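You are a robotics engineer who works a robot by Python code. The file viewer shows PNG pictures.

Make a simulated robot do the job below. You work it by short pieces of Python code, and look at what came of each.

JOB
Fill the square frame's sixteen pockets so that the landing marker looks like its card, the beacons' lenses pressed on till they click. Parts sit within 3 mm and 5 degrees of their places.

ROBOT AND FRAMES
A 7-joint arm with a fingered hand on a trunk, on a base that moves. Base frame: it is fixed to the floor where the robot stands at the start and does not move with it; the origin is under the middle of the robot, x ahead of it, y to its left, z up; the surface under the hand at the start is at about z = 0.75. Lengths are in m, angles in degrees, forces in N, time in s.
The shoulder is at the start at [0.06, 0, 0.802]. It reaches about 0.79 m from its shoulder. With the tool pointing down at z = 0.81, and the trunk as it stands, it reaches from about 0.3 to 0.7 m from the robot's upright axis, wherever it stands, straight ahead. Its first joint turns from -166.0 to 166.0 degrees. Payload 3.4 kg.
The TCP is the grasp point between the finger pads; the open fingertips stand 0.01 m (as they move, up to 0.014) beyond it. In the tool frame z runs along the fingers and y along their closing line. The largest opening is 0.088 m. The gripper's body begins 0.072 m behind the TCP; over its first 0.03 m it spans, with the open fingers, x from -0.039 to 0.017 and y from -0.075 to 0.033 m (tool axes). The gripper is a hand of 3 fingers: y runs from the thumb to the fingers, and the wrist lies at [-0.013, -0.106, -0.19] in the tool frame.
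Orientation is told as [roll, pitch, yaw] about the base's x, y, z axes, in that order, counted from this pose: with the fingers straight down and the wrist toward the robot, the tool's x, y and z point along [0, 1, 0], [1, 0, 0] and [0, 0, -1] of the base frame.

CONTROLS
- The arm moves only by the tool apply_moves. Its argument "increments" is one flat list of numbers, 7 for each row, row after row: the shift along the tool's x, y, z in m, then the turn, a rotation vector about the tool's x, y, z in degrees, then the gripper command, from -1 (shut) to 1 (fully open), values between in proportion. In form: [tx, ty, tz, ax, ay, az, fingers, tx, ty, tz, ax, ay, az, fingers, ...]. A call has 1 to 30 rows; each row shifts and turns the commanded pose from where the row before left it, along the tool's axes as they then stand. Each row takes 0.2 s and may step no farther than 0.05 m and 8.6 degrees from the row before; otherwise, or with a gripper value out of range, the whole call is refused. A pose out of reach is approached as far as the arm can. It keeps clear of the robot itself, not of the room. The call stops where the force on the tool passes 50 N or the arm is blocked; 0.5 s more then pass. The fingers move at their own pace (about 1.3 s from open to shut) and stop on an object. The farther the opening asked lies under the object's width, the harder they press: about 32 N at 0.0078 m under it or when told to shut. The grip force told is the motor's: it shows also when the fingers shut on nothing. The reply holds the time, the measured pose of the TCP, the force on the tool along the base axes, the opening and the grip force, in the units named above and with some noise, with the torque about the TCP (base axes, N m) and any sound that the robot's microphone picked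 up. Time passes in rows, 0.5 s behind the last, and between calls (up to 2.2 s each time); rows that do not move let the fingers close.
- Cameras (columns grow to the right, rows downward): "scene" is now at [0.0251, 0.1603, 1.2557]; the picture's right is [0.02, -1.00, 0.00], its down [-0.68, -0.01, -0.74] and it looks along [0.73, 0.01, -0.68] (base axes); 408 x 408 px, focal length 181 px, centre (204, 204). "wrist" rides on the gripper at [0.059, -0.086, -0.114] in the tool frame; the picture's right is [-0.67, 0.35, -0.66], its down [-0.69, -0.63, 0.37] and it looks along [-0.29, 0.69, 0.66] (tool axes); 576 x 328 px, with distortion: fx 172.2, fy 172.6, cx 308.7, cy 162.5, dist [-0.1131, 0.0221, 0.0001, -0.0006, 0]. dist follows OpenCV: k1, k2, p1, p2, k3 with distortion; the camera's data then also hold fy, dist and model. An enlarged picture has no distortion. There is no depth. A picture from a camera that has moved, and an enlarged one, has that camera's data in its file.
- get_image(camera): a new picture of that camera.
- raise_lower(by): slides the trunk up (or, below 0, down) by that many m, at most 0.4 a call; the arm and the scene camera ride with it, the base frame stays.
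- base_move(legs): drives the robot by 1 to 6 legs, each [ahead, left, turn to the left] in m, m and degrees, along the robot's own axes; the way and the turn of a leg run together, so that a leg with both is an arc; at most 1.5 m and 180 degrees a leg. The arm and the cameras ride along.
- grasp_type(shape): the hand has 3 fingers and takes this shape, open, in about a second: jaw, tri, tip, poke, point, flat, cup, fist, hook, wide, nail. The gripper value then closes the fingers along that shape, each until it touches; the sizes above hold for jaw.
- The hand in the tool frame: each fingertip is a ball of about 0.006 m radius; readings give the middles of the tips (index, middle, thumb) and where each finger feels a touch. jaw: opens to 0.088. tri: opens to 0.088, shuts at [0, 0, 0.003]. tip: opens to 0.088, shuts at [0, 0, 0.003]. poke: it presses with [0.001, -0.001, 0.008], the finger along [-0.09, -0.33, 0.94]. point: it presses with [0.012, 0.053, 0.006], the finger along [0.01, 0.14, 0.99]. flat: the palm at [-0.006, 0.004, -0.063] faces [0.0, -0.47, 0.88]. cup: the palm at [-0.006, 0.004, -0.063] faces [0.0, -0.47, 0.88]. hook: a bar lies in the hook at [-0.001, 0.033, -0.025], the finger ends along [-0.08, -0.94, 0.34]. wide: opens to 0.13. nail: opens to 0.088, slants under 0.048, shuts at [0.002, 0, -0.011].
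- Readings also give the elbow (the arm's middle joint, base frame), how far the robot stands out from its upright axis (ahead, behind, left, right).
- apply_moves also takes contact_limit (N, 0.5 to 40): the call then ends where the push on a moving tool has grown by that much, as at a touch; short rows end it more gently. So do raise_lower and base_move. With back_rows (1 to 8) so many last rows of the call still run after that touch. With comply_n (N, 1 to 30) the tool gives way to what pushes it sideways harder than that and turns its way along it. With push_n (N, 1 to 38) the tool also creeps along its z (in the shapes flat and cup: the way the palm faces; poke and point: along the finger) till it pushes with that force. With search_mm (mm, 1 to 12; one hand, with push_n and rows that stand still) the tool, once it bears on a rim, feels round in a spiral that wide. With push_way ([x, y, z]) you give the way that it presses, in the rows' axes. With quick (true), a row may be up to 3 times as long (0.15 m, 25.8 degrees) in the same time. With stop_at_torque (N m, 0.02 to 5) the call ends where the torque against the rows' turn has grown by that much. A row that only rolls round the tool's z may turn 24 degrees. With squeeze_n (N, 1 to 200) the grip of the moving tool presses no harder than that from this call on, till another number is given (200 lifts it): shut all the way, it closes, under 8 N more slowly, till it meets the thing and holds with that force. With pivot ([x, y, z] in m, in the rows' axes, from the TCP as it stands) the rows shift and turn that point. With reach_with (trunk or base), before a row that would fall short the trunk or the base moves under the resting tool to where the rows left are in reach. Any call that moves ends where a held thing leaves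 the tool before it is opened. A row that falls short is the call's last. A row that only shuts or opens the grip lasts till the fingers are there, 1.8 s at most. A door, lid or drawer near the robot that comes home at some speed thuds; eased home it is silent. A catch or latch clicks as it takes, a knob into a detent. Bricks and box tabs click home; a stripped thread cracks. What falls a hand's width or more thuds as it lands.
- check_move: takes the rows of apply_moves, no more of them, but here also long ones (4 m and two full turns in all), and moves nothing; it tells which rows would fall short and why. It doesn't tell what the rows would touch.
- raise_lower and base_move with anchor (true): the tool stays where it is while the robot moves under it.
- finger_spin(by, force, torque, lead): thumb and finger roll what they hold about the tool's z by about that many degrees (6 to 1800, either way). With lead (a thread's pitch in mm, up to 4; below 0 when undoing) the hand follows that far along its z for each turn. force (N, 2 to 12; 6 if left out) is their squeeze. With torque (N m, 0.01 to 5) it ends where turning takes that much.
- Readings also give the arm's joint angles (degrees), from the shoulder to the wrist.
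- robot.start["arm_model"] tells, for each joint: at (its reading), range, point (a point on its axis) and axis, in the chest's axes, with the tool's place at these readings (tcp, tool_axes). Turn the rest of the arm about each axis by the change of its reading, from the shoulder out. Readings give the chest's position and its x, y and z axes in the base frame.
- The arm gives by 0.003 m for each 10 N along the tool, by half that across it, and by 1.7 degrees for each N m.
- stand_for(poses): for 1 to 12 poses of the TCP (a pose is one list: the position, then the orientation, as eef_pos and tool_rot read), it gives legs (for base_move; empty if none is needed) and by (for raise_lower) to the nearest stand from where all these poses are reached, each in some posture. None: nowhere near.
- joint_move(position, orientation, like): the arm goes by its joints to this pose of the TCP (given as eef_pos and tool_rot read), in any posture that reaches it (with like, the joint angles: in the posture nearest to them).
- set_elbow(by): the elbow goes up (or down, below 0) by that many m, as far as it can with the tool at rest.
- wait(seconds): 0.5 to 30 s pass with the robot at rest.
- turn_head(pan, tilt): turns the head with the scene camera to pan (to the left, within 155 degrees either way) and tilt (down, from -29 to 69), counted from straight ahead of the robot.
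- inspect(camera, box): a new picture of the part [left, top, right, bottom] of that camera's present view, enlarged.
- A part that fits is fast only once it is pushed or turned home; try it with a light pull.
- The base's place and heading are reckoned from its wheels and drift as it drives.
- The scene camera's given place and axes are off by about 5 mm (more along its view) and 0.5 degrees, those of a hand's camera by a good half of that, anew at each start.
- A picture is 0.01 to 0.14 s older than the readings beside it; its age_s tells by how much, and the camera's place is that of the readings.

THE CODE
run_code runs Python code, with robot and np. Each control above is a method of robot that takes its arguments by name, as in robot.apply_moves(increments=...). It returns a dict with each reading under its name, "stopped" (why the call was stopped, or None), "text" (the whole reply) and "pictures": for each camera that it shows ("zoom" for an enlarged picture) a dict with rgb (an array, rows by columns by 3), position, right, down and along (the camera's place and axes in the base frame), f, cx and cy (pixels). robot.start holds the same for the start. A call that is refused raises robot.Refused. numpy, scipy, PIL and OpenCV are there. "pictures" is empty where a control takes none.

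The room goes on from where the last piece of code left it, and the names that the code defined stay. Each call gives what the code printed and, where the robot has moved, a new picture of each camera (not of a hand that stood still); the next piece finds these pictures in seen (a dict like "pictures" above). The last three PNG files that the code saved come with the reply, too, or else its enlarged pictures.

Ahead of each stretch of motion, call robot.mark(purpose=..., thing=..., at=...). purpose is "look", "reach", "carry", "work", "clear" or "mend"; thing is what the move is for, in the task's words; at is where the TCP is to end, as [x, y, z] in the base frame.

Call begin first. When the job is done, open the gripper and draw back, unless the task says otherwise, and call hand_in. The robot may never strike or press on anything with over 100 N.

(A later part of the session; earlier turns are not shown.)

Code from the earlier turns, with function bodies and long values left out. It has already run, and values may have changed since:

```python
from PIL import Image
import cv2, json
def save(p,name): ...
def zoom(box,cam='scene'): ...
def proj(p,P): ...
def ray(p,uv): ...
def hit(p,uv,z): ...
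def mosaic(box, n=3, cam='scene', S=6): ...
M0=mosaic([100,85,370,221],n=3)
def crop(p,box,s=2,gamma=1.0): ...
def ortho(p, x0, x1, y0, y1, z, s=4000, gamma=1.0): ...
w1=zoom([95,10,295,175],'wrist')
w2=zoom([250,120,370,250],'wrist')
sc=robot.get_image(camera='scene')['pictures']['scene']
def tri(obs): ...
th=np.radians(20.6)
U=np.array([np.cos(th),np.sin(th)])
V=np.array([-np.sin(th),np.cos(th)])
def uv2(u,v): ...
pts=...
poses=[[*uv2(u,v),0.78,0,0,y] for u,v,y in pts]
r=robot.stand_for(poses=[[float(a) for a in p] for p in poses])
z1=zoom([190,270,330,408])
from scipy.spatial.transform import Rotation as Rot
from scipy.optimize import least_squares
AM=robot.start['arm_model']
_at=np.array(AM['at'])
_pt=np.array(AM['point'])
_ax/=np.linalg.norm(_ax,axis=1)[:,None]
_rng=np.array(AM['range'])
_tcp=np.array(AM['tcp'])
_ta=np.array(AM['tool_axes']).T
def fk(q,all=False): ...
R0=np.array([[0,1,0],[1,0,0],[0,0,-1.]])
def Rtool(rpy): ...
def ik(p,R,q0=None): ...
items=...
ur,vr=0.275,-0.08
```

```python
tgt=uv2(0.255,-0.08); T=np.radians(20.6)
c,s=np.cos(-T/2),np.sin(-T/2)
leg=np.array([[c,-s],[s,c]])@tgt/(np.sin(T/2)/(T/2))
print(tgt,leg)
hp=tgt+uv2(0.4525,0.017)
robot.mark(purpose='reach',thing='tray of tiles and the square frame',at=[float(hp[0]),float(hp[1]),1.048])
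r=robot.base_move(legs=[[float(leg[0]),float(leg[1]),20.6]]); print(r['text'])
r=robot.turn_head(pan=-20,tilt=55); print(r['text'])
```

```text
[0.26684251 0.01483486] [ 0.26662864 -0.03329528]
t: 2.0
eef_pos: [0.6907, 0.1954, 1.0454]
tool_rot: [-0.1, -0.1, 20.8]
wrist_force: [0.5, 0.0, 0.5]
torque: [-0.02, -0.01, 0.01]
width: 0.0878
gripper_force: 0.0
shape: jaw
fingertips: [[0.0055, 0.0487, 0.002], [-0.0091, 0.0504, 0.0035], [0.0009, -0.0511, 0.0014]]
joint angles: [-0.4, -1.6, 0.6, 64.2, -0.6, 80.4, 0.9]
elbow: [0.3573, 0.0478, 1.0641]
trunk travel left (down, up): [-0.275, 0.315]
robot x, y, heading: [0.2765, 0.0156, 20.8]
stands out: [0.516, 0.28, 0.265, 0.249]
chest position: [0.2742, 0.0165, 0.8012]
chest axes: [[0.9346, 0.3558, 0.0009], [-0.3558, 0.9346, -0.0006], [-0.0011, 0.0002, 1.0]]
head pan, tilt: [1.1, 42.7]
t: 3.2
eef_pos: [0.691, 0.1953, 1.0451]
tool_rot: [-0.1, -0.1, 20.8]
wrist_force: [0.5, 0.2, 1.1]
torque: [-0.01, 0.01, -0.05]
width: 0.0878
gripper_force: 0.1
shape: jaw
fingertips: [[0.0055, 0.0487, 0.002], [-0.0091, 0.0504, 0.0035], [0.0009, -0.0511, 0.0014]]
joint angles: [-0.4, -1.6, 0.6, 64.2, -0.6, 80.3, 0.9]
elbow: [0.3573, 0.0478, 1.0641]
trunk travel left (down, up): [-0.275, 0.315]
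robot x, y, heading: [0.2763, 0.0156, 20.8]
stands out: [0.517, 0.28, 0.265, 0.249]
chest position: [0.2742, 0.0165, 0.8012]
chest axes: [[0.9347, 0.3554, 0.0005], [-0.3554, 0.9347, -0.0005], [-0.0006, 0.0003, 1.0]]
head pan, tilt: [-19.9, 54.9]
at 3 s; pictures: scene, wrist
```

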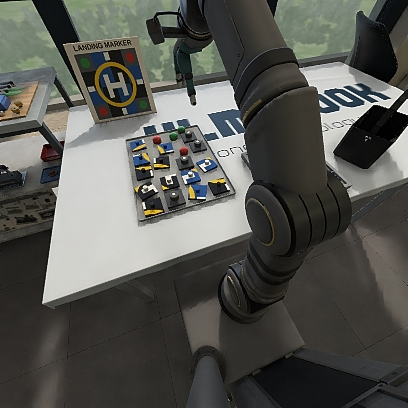

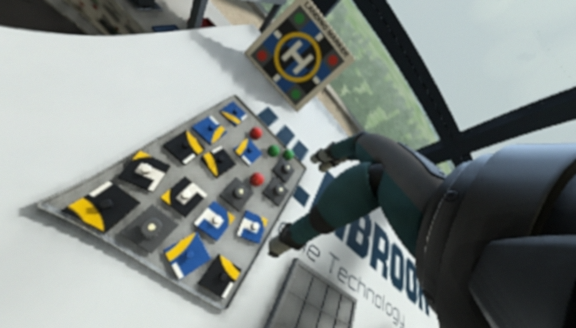

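```python
sc1=seen['scene']; print({k:v for k,v in sc1.items() if k!='rgb'})
M1=mosaic([112,104,248,240],n=4); save(M1,'m1.png')
Image.fromarray(crop(M1,[40,90,780,750],1.8,0.75)).save('tray.png')
Image.fromarray(crop(sc1,[0,0,408,408],3,0.6)).save('sc.png')
def avgzoom(box,cam,n=3):
    ps=[zoom(box,cam) for _ in range(n)]; p=dict(ps[0]); p['rgb']=np.mean([q['rgb'] for q in ps],0).round().astype(np.uint8); return p
W1=[avgzoom(b,'wrist') for b in ([30,140,220,290],[140,170,330,320],[160,85,320,210],[250,240,390,328])]
for w in W1: print({k:(v if k!='rgb' else v.shape) for k,v in w.items() if k in('f','cx','cy','rgb')})
Image.fromarray(np.vstack([np.hstack([W1[0]['rgb'],W1[1]['rgb']]),np.hstack([W1[2]['rgb'],W1[3]['rgb']])])).save('w1.png')
```

```text
{'position': array([0.2358, 0.1445, 1.2385]), 'right': array([ 1.520e-02, -9.999e-01,  3.000e-04]), 'down': array([-0.818 , -0.0126, -0.5751]), 'along': array([ 0.575 ,  0.0085, -0.8181]), 'f': 181.0, 'cx': 204.0, 'cy': 204.0, 'age_s': 0.108}
{'f': 323.0, 'cx': 672.5, 'cy': 48.3, 'rgb': (326, 576, 3)}
{'f': 319.6, 'cx': 448.4, 'cy': -14.0, 'rgb': (326, 576, 3)}
{'f': 407.0, 'cx': 469.4, 'cy': 203.3, 'rgb': (326, 576, 3)}
{'f': 519.3, 'cx': 247.5, 'cy': -239.0, 'rgb': (326, 576, 3)}
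at 3 s; pictures: tray.png, sc.png, w1.png
```

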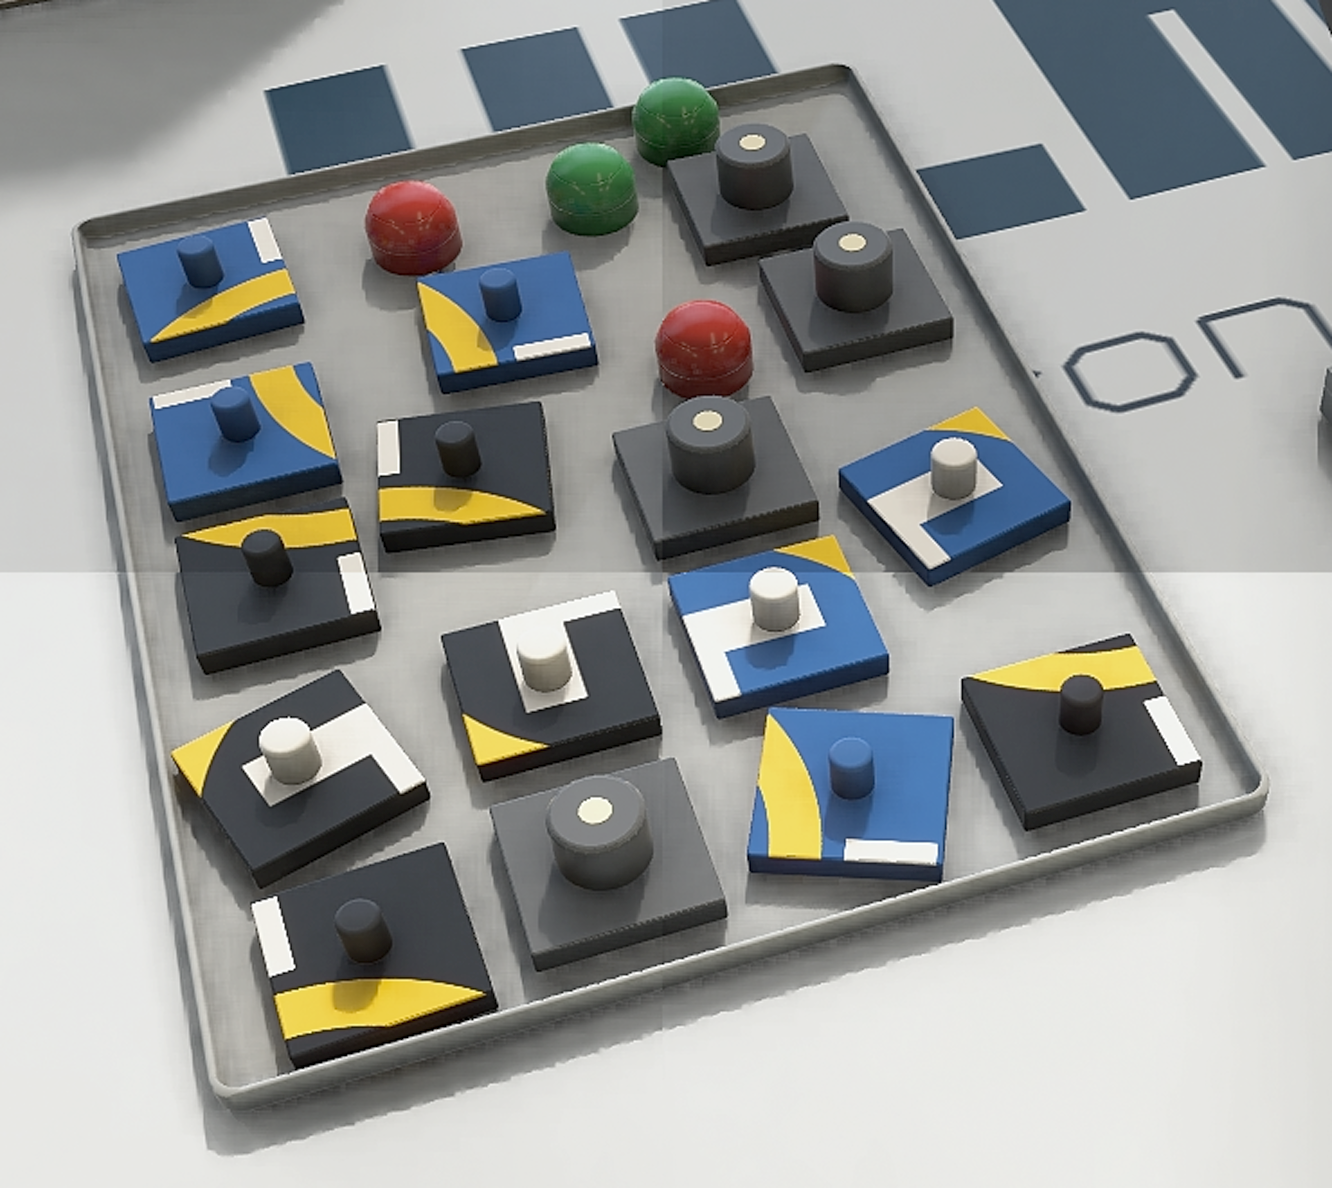

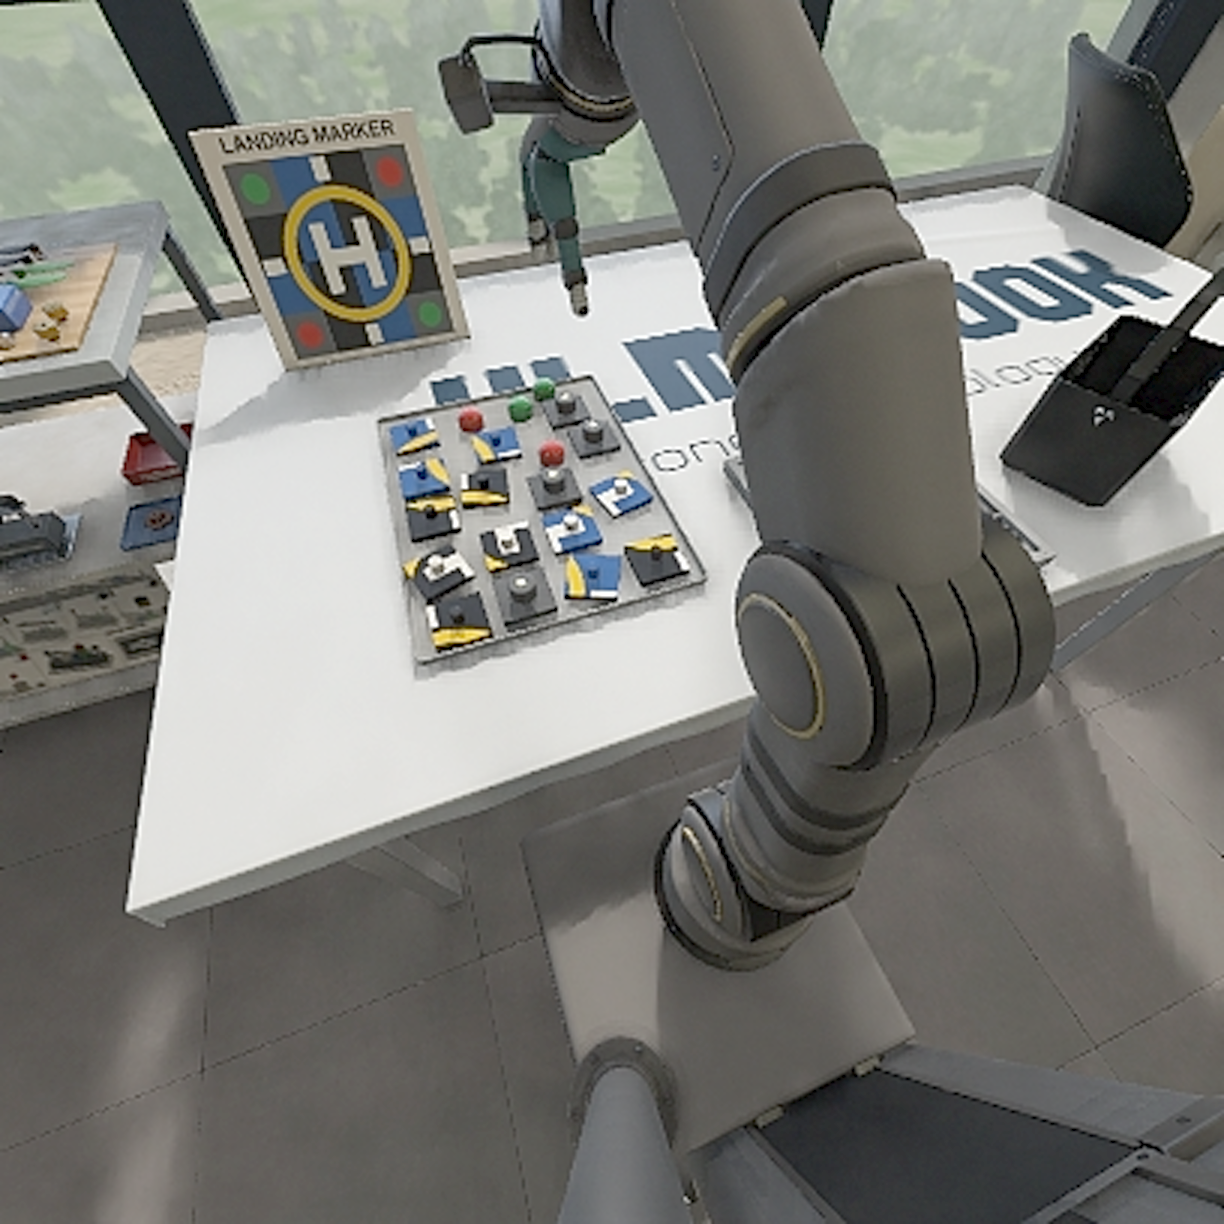

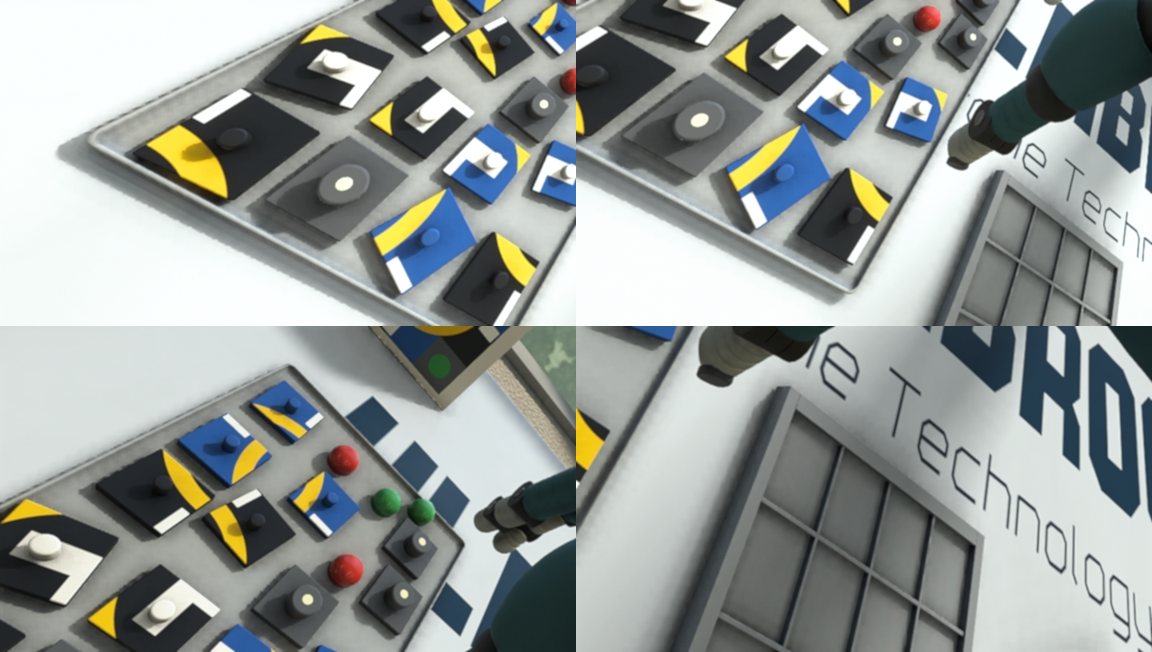

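```python
C1={'B1':[(118,255),(268,219),(300,304),(147,345)],'B2':[(417,270),(570,252),(597,345),(440,374)],'B3':[(150,396),(312,363),(340,465),(172,503)],
'K1':[(377,421),(542,402),(554,512),(382,535)],'K3':[(176,536),(348,498),(379,611),(200,657)],'HK1':[(441,635),(615,591),(661,716),(480,766)],
'HK2':[(172,754),(339,671),(429,781),(255,872)],'HB1':[(668,576),(834,536),(888,655),(716,702)],'HB2':[(839,472),(977,407),(1070,502),(927,571)],
'B4':[(769,708),(954,716),(943,864),(749,860)],'K4':[(962,680),(1130,635),(1201,763),(1027,813)],'K2':[(250,898),(443,843),(497,993),(290,1056)],
'bn':[(490,811),(673,758),(727,900),(534,958)],'bm':[(613,434),(771,397),(818,502),(657,545)],'bf2':[(759,262),(905,229),(952,317),(803,354)],'bf1':[(666,165),(806,135),(848,212),(704,250)]}
SQ=np.array([[1,1],[1,-1],[-1,-1],[-1,1.]])   # far-left, far-right, near-right, near-left
def R2(a): a=np.radians(a); return np.array([[np.cos(a),-np.sin(a)],[np.sin(a),np.cos(a)]])
T0={}
for k,c in C1.items():
    P=hit(M1,np.array(c)/1.8+[40,90],0.764)[:,:2]; m=P.mean(0); d=P-m
    zc=((d[:,0]+1j*d[:,1])/(SQ[:,0]+1j*SQ[:,1])).mean()
    T0[k]=np.array([m[0],m[1],np.degrees(np.angle(zc))])
    print(k,m.round(4),'yaw',round(T0[k][2],1),'side',round(2*abs(zc),4),'sides',np.linalg.norm(P-np.roll(P,-1,0),axis=1).round(4),'uv',round(m@U,3),round(m@V,3))
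for uv in [(127/3,908/3),(450/3,792/3),(745/3,692/3),(1100/3,573/3)]:
    X=hit(sc1,uv,0.75); print('edge u',(X[:2]@U).round(3),'v',(X[:2]@V).round(3))
for uv in [(523/3,838/3),(730/3,760/3)]:
    X=hit(sc1,uv,0.648); print('plate u',(X[:2]@U).round(3),'v',(X[:2]@V).round(3))
zz=avgzoom([140,225,260,290],'scene'); Image.fromarray(crop(zz,[0,0,408,408],2.5,0.6)).save('z1.png')
zz2=avgzoom([150,215,246,270],'wrist'); Image.fromarray(crop(zz2,[0,0,576,326],2,0.7)).save('z2.png')
Image.fromarray(crop(M1,[280,400,600,660],4,0.7)).save('z3.png')
```

```text
B1 [0.8656 0.4286] yaw 24.4 side 0.0583 sides [0.0587 0.0574 0.058  0.0589] uv 0.961 0.097
B2 [0.8497 0.3116] yaw 15.7 side 0.0598 sides [0.0591 0.0581 0.0587 0.0636] uv 0.905 -0.007
B3 [0.78   0.3966] yaw 20.2 side 0.059 sides [0.0588 0.0587 0.0586 0.0598] uv 0.87 0.097
K1 [0.7625 0.3145] yaw 11.4 side 0.0591 sides [0.0594 0.0583 0.0591 0.0594] uv 0.824 0.026
K3 [0.7084 0.3702] yaw 20.5 side 0.0589 sides [0.0591 0.0577 0.0591 0.0597] uv 0.793 0.097
HK1 [0.6639 0.2719] yaw 20.8 side 0.0591 sides [0.0592 0.0588 0.059  0.0595] uv 0.717 0.021
HK2 [0.624  0.3455] yaw 38.1 side 0.0585 sides [0.0584 0.0584 0.0591 0.0581] uv 0.706 0.104
HB1 [0.6917 0.1996] yaw 20.3 side 0.059 sides [0.0589 0.0585 0.0588 0.0598] uv 0.718 -0.057
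HB2 [0.7547 0.1411] yaw 34.3 side 0.0593 sides [0.0602 0.0589 0.0602 0.0579] uv 0.756 -0.133
B4 [0.6197 0.1713] yaw -2.0 side 0.0596 sides [0.0595 0.0592 0.0588 0.061 ] uv 0.64 -0.058
K4 [0.647 0.1  ] yaw 20.4 side 0.0585 sides [0.0592 0.0579 0.0588 0.0582] uv 0.641 -0.134
K2 [0.5571 0.3113] yaw 22.5 side 0.0592 sides [0.0585 0.0592 0.0598 0.0593] uv 0.631 0.095
bn [0.5914 0.2455] yaw 21.3 side 0.0587 sides [0.0589 0.0586 0.0591 0.0581] uv 0.64 0.022
bm [0.7629 0.2256] yaw 20.8 side 0.059 sides [0.0594 0.0583 0.0585 0.0598] uv 0.793 -0.057
bf2 [0.8635 0.1795] yaw 20.6 side 0.0588 sides [0.0603 0.0571 0.0597 0.058 ] uv 0.871 -0.136
bf1 [0.9263 0.2214] yaw 21.5 side 0.0587 sides [0.06   0.0553 0.0608 0.0588] uv 0.945 -0.119
edge u 0.454 v 0.396
edge u 0.459 v 0.138
edge u 0.458 v -0.156
edge u 0.456 v -0.615
plate u 0.426 v 0.094
plate u 0.428 v -0.144
at 3 s; pictures: z1.png, z2.png, z3.png
```

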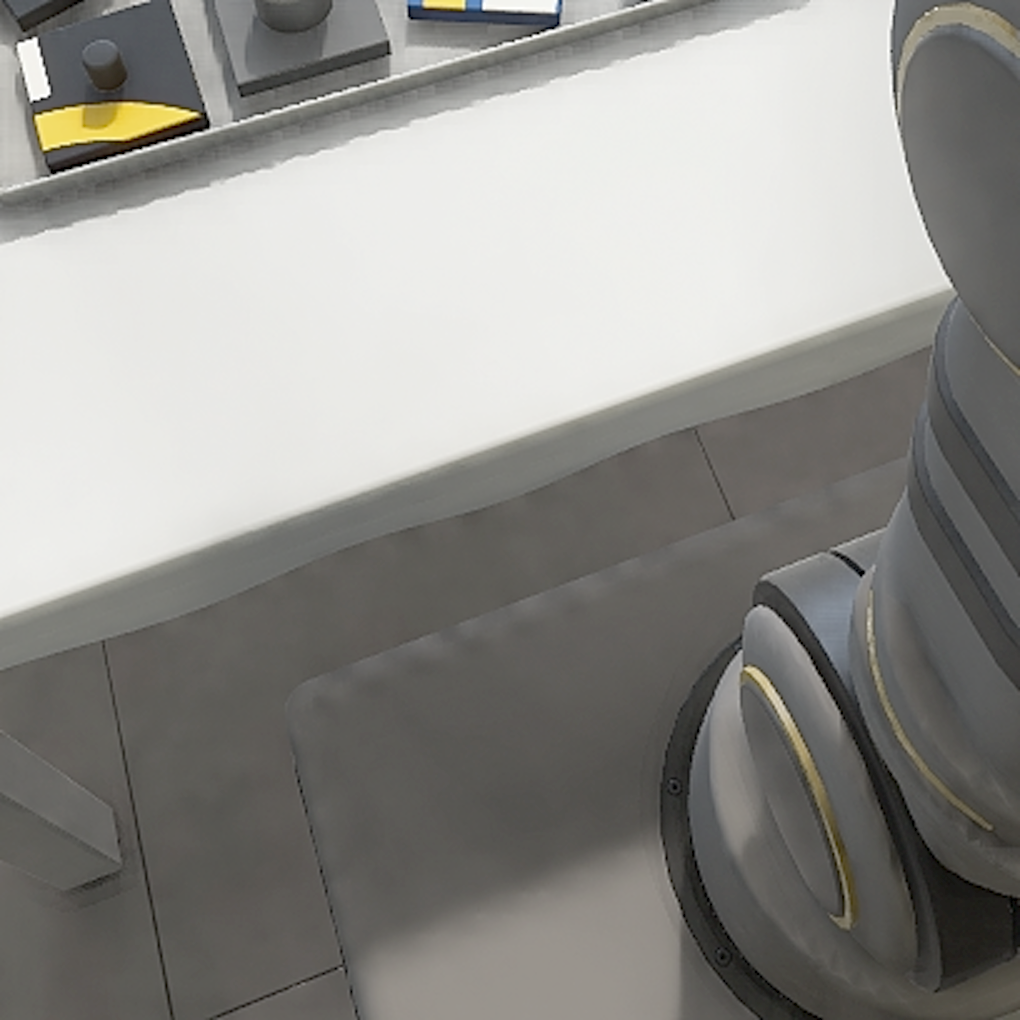

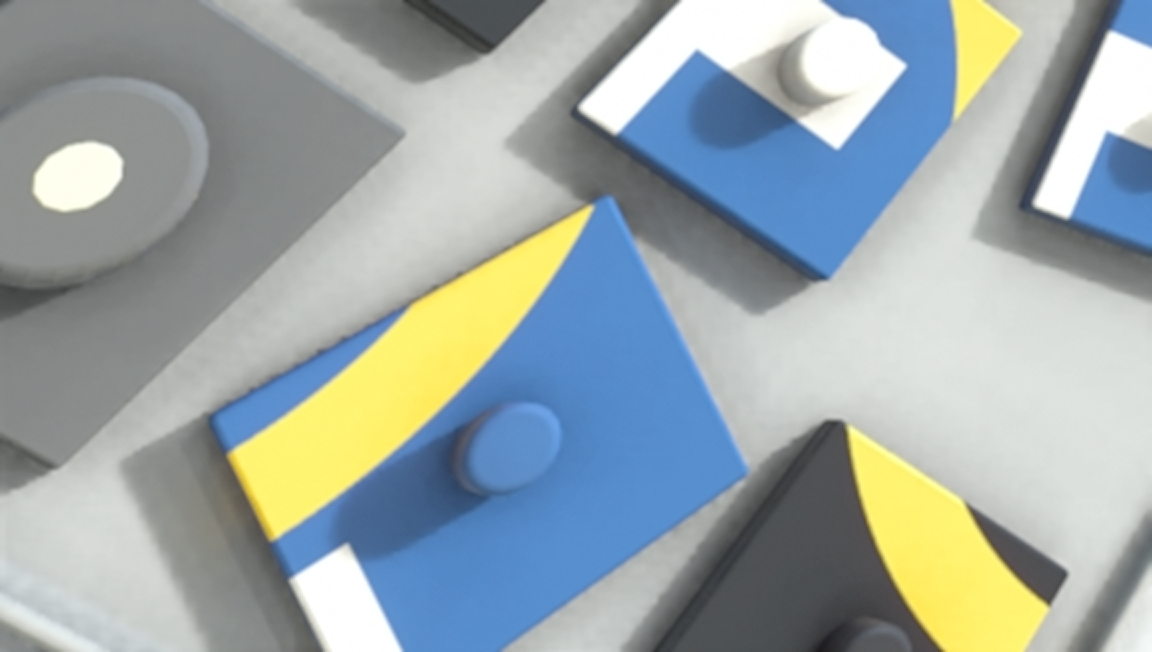

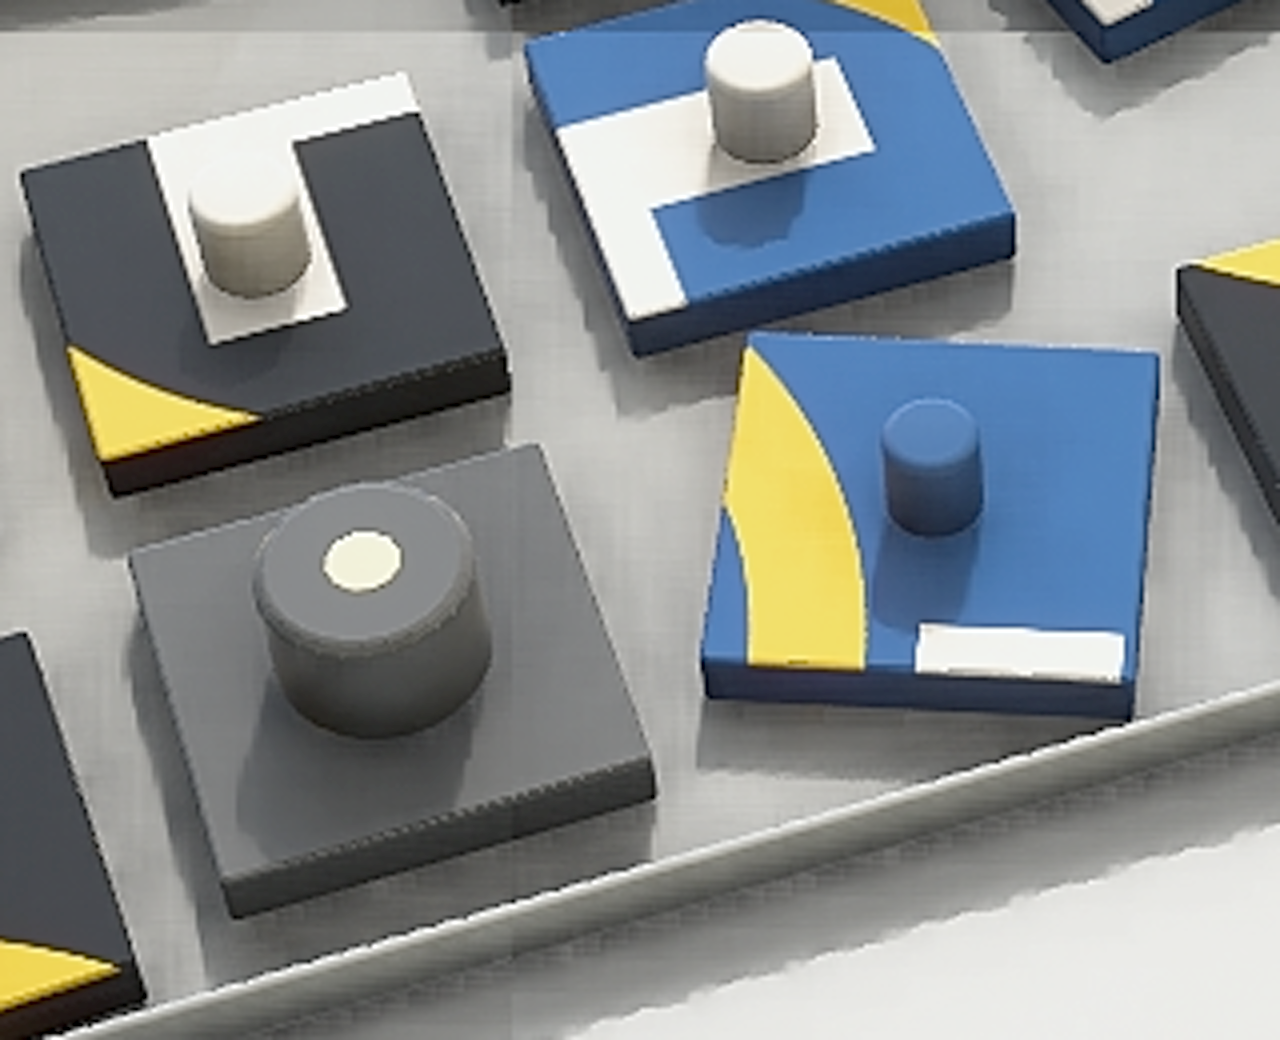

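```python
for px in [(130,637),(350,548),(520,497),(700,428),(900,358)]:
    print('lower edge u at z .715/.73/.745',[round(hit(zz,np.array(px)/2.5,z)[:2]@U,3) for z in (0.715,0.73,0.745)])
print('plate',[round(hit(zz,np.array(px)/2.5,0.648)[:2]@U,3) for px in [(320,675),(730,520),(890,462)]])
from scipy.ndimage import map_coordinates, gaussian_filter, gaussian_filter1d
CAL={'wrist':np.zeros(6),'scene':np.zeros(6)}   # rot (deg, camera axes), shift (mm, camera axes)
def tag(p,cam): p=dict(p); p['cam']=cam; return p
def cor(p,cal=None):
    c=(CAL if cal is None else cal)[p['cam']]
    Rm=np.stack([p['right'],p['down'],p['along']],1); u_,_,vt=np.linalg.svd(Rm); Rm=u_@vt
    q=dict(p); q['position']=p['position']+Rm@c[3:]/1000
    Rm=Rm@Rot.from_rotvec(np.radians(c[:3])).as_matrix()
    q['right'],q['down'],q['along']=Rm[:,0],Rm[:,1],Rm[:,2]
    return q
def prep(p):
    if 'fl' not in p:
        im=(p['rgb']/255.)**0.6*255
        p['fl']=[gaussian_filter(im[...,c],0.8).astype(np.float32) for c in range(3)]
    return p
def find_edges(p,A,B,n=14,rng=6,lo=0.08,hi=0.92,minmag=2.0,pol=0):
    # p: corrected picture. returns measured pixel points near segment AB
    t=np.linspace(lo,hi,n)[:,None]; P=A+(B-A)*t
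    if ((P-p['position'])@p['along']).min()<0.02: return np.zeros((0,2))
    uv=proj(p,P); d=proj(p,P+(B-A)*0.01)-uv; L=np.linalg.norm(d,axis=1,keepdims=True); d/=L; nn=np.stack([-d[:,1],d[:,0]],1)
    H,W=p['rgb'].shape[:2]; m=rng+4
    ok=(uv[:,0]>m)&(uv[:,0]<W-m)&(uv[:,1]>m)&(uv[:,1]<H-m)
    if not ok.any(): return np.zeros((0,2))
    uv,d,nn=uv[ok],d[ok],nn[ok]
    s=np.arange(-rng-1,rng+1.01,0.25); a=np.array([-2,-1,0,1,2.])
    Q=uv[:,None,None,:]+s[None,:,None,None]*nn[:,None,None,:]+a[None,None,:,None]*d[:,None,None,:]-0.5
    prof=np.stack([map_coordinates(ch,[Q[...,1],Q[...,0]],order=1).mean(2) for ch in p['fl']],-1)
    g=gaussian_filter1d(prof,2,axis=1,order=1,mode='nearest')*4
    mag=np.sqrt((g**2).mean(-1))
    if pol: mag=mag*(np.sign(g.sum(-1))==pol)
    out=[]
    for i in range(len(uv)):
        mm=mag[i]; pk=np.where((mm[1:-1]>mm[:-2])&(mm[1:-1]>=mm[2:]))[0]+1
        pk=pk[(np.abs(s[pk])<=rng)&(mm[pk]>minmag)]
        if len(pk)==0: continue
        j=pk[np.argmax(np.sqrt(mm[pk])*np.exp(-0.5*(s[pk]/(0.7*rng))**2))]
        den=mm[j-1]-2*mm[j]+mm[j+1]; off=0.5*(mm[j-1]-mm[j+1])/den if den<0 else 0
        out.append(uv[i]+nn[i]*(s[j]+off*0.25))
    return np.array(out).reshape(-1,2)
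def line_res(p,A,B,pts):
    n=np.cross(A-p['position'],B-p['position']); n/=np.hypot(n@p['right'],n@p['down'])
    return ray(p,pts)@n*p['f']
def tile_corners(x,y,yaw,z,a):
    c=SQ*a@R2(yaw).T+[x,y]; return np.c_[c,np.full(4,z)]
def tile_segs(top,bot):
    return [(top[i],top[(i+1)%4]) for i in range(4)]+[(bot[i],bot[(i+1)%4]) for i in range(4)]
def tile_vis(top,bot,campos):
    c=top.mean(0); out=[]
    for i in range(4):
        mid=(top[i]+top[(i+1)%4])/2; n=mid-c; n/=np.linalg.norm(n); v=campos-mid; cs=n@v/np.linalg.norm(v)
        if cs>0.25: out+= [i,i+4]
        elif cs<0.03: out+=[i]
    return out
def draw(p,segs,pts=None,s=2,gamma=0.7,box=None):
    box=box or [0,0,p['rgb'].shape[1],p['rgb'].shape[0]]
    im=crop(p,box,s,gamma).copy(); o=np.array(box[:2])
    for A,B in segs:
        P=A+(B-A)*np.linspace(0,1,8)[:,None]
        if ((P-p['position'])@p['along']).min()<0.02: continue
        uv=(proj(p,P)-o)*s-0.5
        if np.abs(uv).max()>1e4: continue
        cv2.polylines(im,[(uv*16).round().astype(np.int32)],False,(255,0,255),1,cv2.LINE_AA,4)
    if pts is not None:
        for q in pts: cv2.circle(im,tuple(int(v) for v in (((q-o)*s-0.5)*16).round()),24,(0,255,0),-1,cv2.LINE_AA,4)
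    return im
def wz(P,half,n=2):
    # wrist zoom around world points P
    w=tag(robot.get_image(camera='wrist')['pictures']['wrist'],'wrist'); uv=proj(cor(w),np.atleast_2d(P)); 
    l,t=uv.min(0)-half; r,b=uv.max(0)+half
    return prep(tag(avgzoom([max(l,0),max(t,0),min(r,576),min(b,328)],'wrist',n),'wrist'))
M1=prep(tag(M1,'scene'))
WP1=[prep(tag(avgzoom(b,'wrist'),'wrist')) for b in ([55,175,180,255],[105,145,215,215],[155,210,270,305],[170,160,290,245],[160,95,270,180],[215,130,315,210],[255,250,375,328])]
segs=[]
for k,t in T0.items():
    top=tile_corners(*t,0.764,0.0295); segs+=tile_segs(top,top-[0,0,0.01])[:4]
ims=[draw(cor(w),segs,s=1) for w in WP1[:6]]
Image.fromarray(np.vstack([np.hstack(ims[i:i+2]) for i in (0,2,4)])).save('w1.png')
```

```text
lower edge u at z .715/.73/.745 [np.float64(0.444), np.float64(0.439), np.float64(0.434)]
lower edge u at z .715/.73/.745 [np.float64(0.448), np.float64(0.443), np.float64(0.438)]
lower edge u at z .715/.73/.745 [np.float64(0.445), np.float64(0.44), np.float64(0.435)]
lower edge u at z .715/.73/.745 [np.float64(0.447), np.float64(0.442), np.float64(0.437)]
lower edge u at z .715/.73/.745 [np.float64(0.447), np.float64(0.442), np.float64(0.437)]
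plate [np.float64(0.429), np.float64(0.431), np.float64(0.431)]
at 3 s; pictures: w1.png
```

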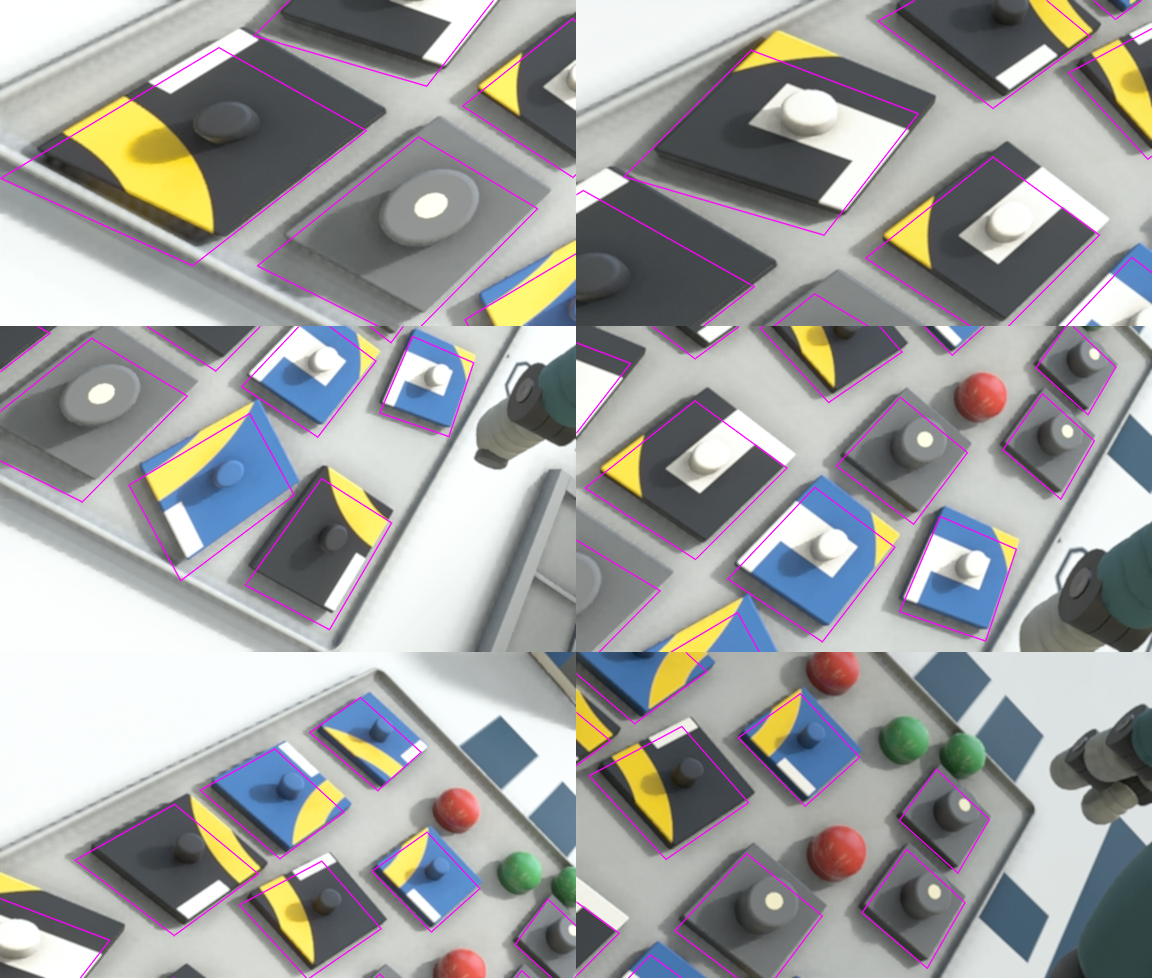

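```python
class Fit:
    def __init__(s): s.v={}; s.prior={}; s.fac=[]
    def var(s,k,x,mean=None,sig=None):
        s.v[k]=np.atleast_1d(np.array(x,float))
        if sig is not None: s.prior[k]=(np.atleast_1d(np.array(x if mean is None else mean,float)),np.broadcast_to(np.array(sig,float),s.v[k].shape))
    def add(s,keys,fn,robust=True): s.fac.append((keys,fn,robust))
    def solve(s,it=8,free=None,verbose=False):
        keys=[k for k in s.v if free is None or k in free]; idx={}; n=0
        for k in keys: idx[k]=np.arange(n,n+len(s.v[k])); n+=len(s.v[k])
        for _ in range(it):
            H=np.eye(n)*1e-9; g=np.zeros(n); allr=[]
            for ks,fn,rob in s.fac:
                args=[s.v[k] for k in ks]; r=fn(*args)
                if len(r)==0: continue
                w=1/(1+(r/1.5)**2) if rob else np.ones(len(r)); allr.append(r)
                J=[]; I=[]
                for j,k in enumerate(ks):
                    if k not in idx: continue
                    for m in range(len(args[j])):
                        a2=list(args); x=args[j].copy(); x[m]+=1e-5; a2[j]=x; J.append((fn(*a2)-r)/1e-5); I.append(idx[k][m])
                if not I: continue
                J=np.array(J).T; I=np.array(I); H[np.ix_(I,I)]+=J.T@(J*w[:,None]); g[I]+=J.T@(w*r)
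            for k,(m,sg) in s.prior.items():
                if k in idx: H[idx[k],idx[k]]+=1/sg**2; g[idx[k]]+=(s.v[k]-m)/sg**2
            dx=-np.linalg.solve(H,g)
            for k in keys: s.v[k]=s.v[k]+dx[idx[k]]
        C=np.linalg.inv(H); s.sd={k:np.sqrt(np.diag(C)[idx[k]]) for k in keys}
        s.r=np.concatenate(allr) if allr else np.zeros(0); return s
def cc(p,c): return cor(p,{p['cam']:c})
man=[(0,'K2',0,(250,29)),(0,'K2',1,(385,110)),(0,'bn',0,(440,117)),(0,'bn',1,(551,189)),(1,'HK2',0,(201,31)),(1,'HK2',1,(359,96)),(1,'HK1',0,(432,142)),(1,'HK1',1,(533,219)),(1,'HK1',3,(308,236)),
(2,'B4',0,(258,72)),(2,'B4',1,(301,155)),(2,'K4',0,(330,140)),(3,'HB1',1,(323,209)),(3,'HB2',1,(442,215)),(4,'B1',0,(372,40)),(4,'B3',0,(285,91)),(5,'K1',0,(116,65)),(5,'B2',0,(227,36)),(5,'B2',1,(285,100))]
F=Fit(); F.var('wrist',np.zeros(6),sig=[.25,.25,.25,2,2,3]); F.var('scene',np.zeros(6),sig=[.4,.4,.4,4,4,6]); F.var('geo',[0.764,0.0295,0.010],sig=[0.01,0.002,0.003])
for k,t in T0.items():
    F.var(k,t,sig=[.05,.05,10])
    F.add(['scene','geo',k],lambda c,g,t,k=k:(proj(cc(M1,c),tile_corners(*t,g[0],g[1]))-(np.array(C1[k])/1.8+[40,90])).ravel())
for i,k,j,uv in man:
    F.add(['wrist','geo',k],lambda c,g,t,i=i,j=j,uv=uv:(proj(cc(WP1[i],c),tile_corners(*t,g[0],g[1])[j])-uv).ravel()/1.5)
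F.solve(10)
print({k:F.v[k].round(4) for k in('wrist','scene','geo')},np.median(np.abs(F.r)))
def tile_factor(F,p,k,rng,geo='geo',sig=0.7,n=14):
    g=F.v[geo]; t=F.v[k]; q=cc(p,F.v[p['cam']])
    top=tile_corners(*t,g[0],g[1]); bot=top-[0,0,g[2]]; S=tile_segs(top,bot); obs=[]
    for e in tile_vis(top,bot,q['position']):
        pts=find_edges(q,*S[e],n=n,rng=rng)
        if len(pts)>2: obs.append((e,pts))
    if not obs: return []
    def fn(c,g,t):
        q=cc(p,c); top=tile_corners(*t,g[0],g[1]); S=tile_segs(top,top-[0,0,g[2]])
        return np.concatenate([line_res(q,*S[e],pts) for e,pts in obs])/sig
    F.add([p['cam'],geo,k],fn); return [pts for e,pts in obs]
for rng in (4,2.5):
    F.fac=[]; dbg={}
    for i,p in enumerate([M1]+WP1[:6]):
        dbg[i]=[]
        for k in T0: dbg[i]+=tile_factor(F,p,k,rng)
    F.solve(5)
    print({k:F.v[k].round(4) for k in('wrist','scene','geo')},np.median(np.abs(F.r)),len(F.r))
print({k:F.sd[k].round(4) for k in('wrist','scene','geo','K2')})
for k in T0: print(k,F.v[k].round(4),'u',(F.v[k][:2]@U).round(4),'v',(F.v[k][:2]@V).round(4))
CAL['wrist']=F.v['wrist'].copy(); CAL['scene']=F.v['scene'].copy()
g=F.v['geo']; segs=[]
for k in T0:
    top=tile_corners(*F.v[k],g[0],g[1]); segs+=tile_segs(top,top-[0,0,g[2]])[:4]
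ims=[draw(cor(w),segs,s=1) for w in WP1[:6]]
Image.fromarray(np.vstack([np.hstack(ims[i:i+2]) for i in (0,2,4)])).save('w1.png')
Image.fromarray(draw(cor(M1),segs,np.vstack(dbg[0]),s=1.8,box=[40,90,780,750])).save('tray.png')
```

```text
{'wrist': array([ 0.0185, -0.0192, -0.1632, -0.1114,  0.5822, -1.3075]), 'scene': array([-0.1729, -0.225 ,  0.4746, -1.2216, -2.0465,  1.0439]), 'geo': array([0.7566, 0.0299, 0.01  ])} 0.37205119502610273
{'wrist': array([ 0.1973,  0.1324, -0.0096, -0.3872,  0.4595, -1.3447]), 'scene': array([-0.1217, -0.4478,  0.6   , -0.0512, -2.5033,  0.7797]), 'geo': array([0.7575, 0.03  , 0.0094])} 0.3487786253862769 2528
{'wrist': array([ 0.2484,  0.1619,  0.0219, -0.402 ,  0.4952, -1.333 ]), 'scene': array([-0.1067, -0.4668,  0.616 , -0.11  , -2.5796,  0.6572]), 'geo': array([0.7576, 0.0301, 0.0094])} 0.34437380321812194 2526
{'wrist': array([0.1382, 0.0878, 0.1407, 1.8252, 1.8309, 2.654 ]), 'scene': array([0.0305, 0.1204, 0.1662, 2.1601, 2.8817, 3.7847]), 'geo': array([0.0053, 0.0004, 0.0001]), 'K2': array([0.0024, 0.0023, 0.2252])}
B1 [ 0.8822  0.4391 24.1156] u 0.9802 v 0.1006
B2 [ 0.8611  0.3185 16.4175] u 0.9181 v -0.0048
B3 [ 0.7937  0.4066 20.0356] u 0.886 v 0.1013
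K1 [ 0.7744  0.3223 10.3846] u 0.8383 v 0.0292
K3 [ 0.7202  0.3803 19.582 ] u 0.808 v 0.1026
HK1 [ 0.6737  0.2792 20.2869] u 0.7288 v 0.0243
HK2 [ 0.6345  0.3549 37.1209] u 0.7188 v 0.109
HB1 [ 0.7006  0.2049 19.846 ] u 0.7279 v -0.0547
HB2 [ 0.7638  0.1451 33.5375] u 0.766 v -0.1329
B4 [ 0.6275  0.177  -3.8078] u 0.6497 v -0.0551
K4 [ 0.6539  0.1041 19.975 ] u 0.6487 v -0.1327
K2 [ 0.5654  0.3196 22.2792] u 0.6417 v 0.1002
bn [ 0.6003  0.2522 20.2026] u 0.6507 v 0.0249
bm [ 0.7739  0.2313 20.2221] u 0.8058 v -0.0558
bf2 [ 0.8742  0.1837 19.9469] u 0.8829 v -0.1356
bf1 [ 0.939   0.2257 19.0433] u 0.9584 v -0.1191
at 3 s; pictures: w1.png, tray.png
```

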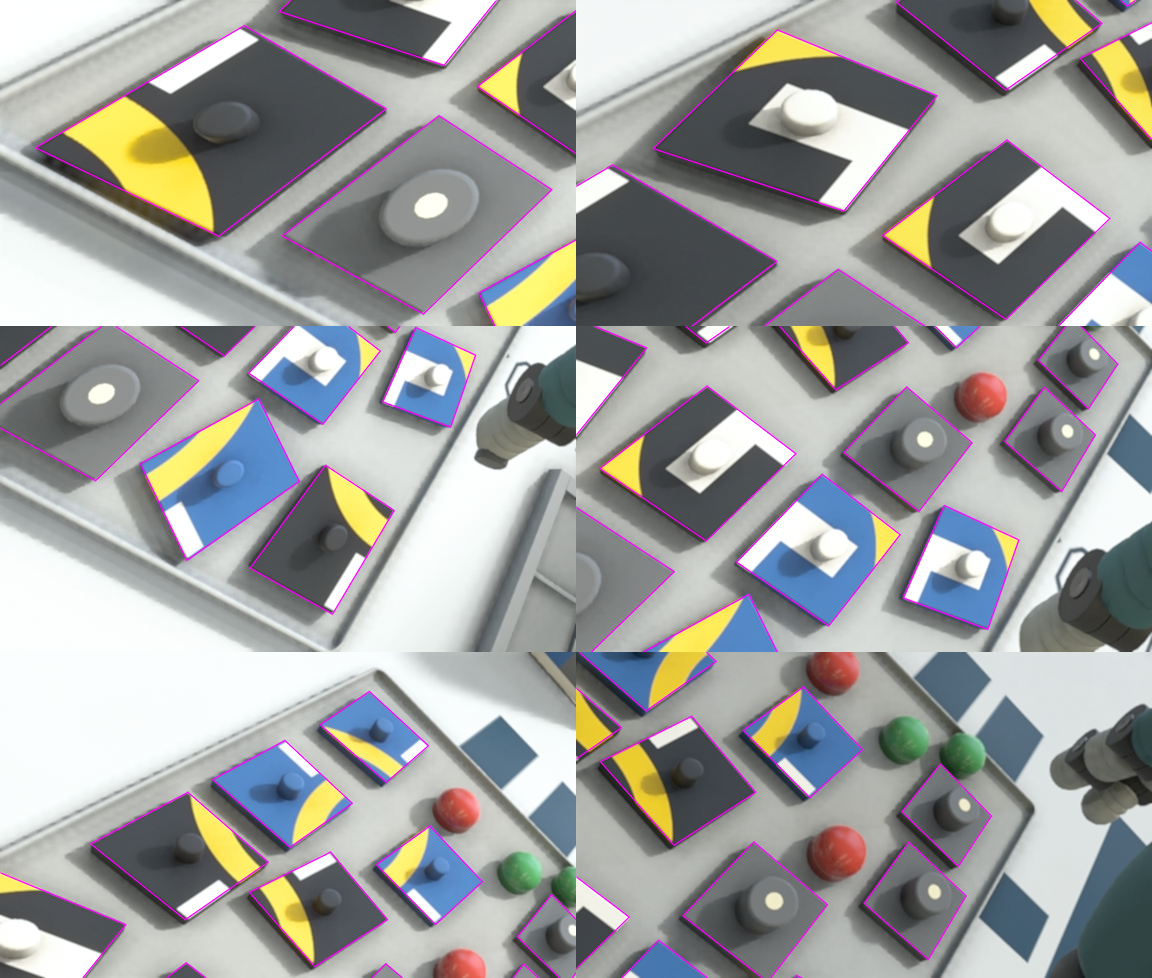

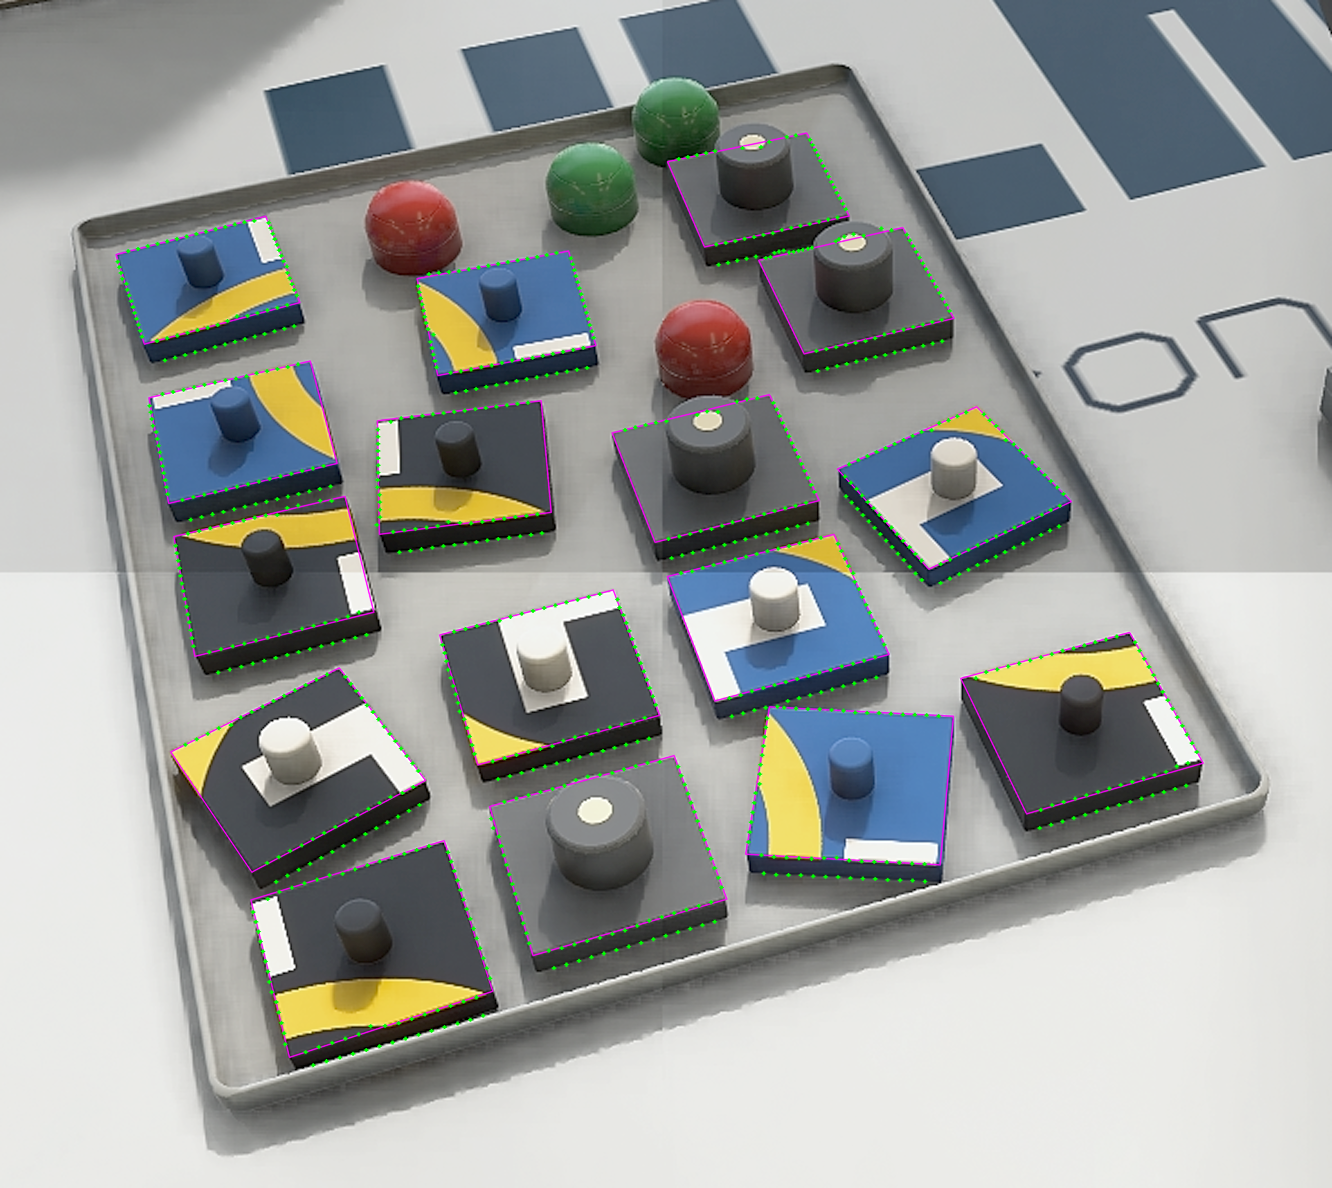

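```python
M0=prep(tag(M0,'scene'))
Image.fromarray(crop(M0,[930,560,1200,750],5,0.7)).save('z1.png')
WF1=prep(tag(avgzoom([275,255,371,309],'wrist'),'wrist'))
Image.fromarray(crop(WF1,[0,0,576,326],2,0.8)).save('z2.png')
WT=prep(tag(avgzoom([255,135,375,265],'wrist'),'wrist'))
ft=np.array(r['fingertips']); Rt=Rtool(r['tool_rot']); tips=np.array(r['eef_pos'])+ft@Rt.T
im=crop(WT,[0,0,576,326],2,0.6).copy(); q=cor(WT)
for P in tips:
    uv=proj(q,P); rad=0.006*q['f']/((P-q['position'])@q['along'])
    cv2.circle(im,tuple(int(v) for v in uv*2),int(rad*2),(255,0,255),1)
Image.fromarray(im).save('z3.png')
```

```text
at 3 s; pictures: z1.png, z2.png, z3.png
```

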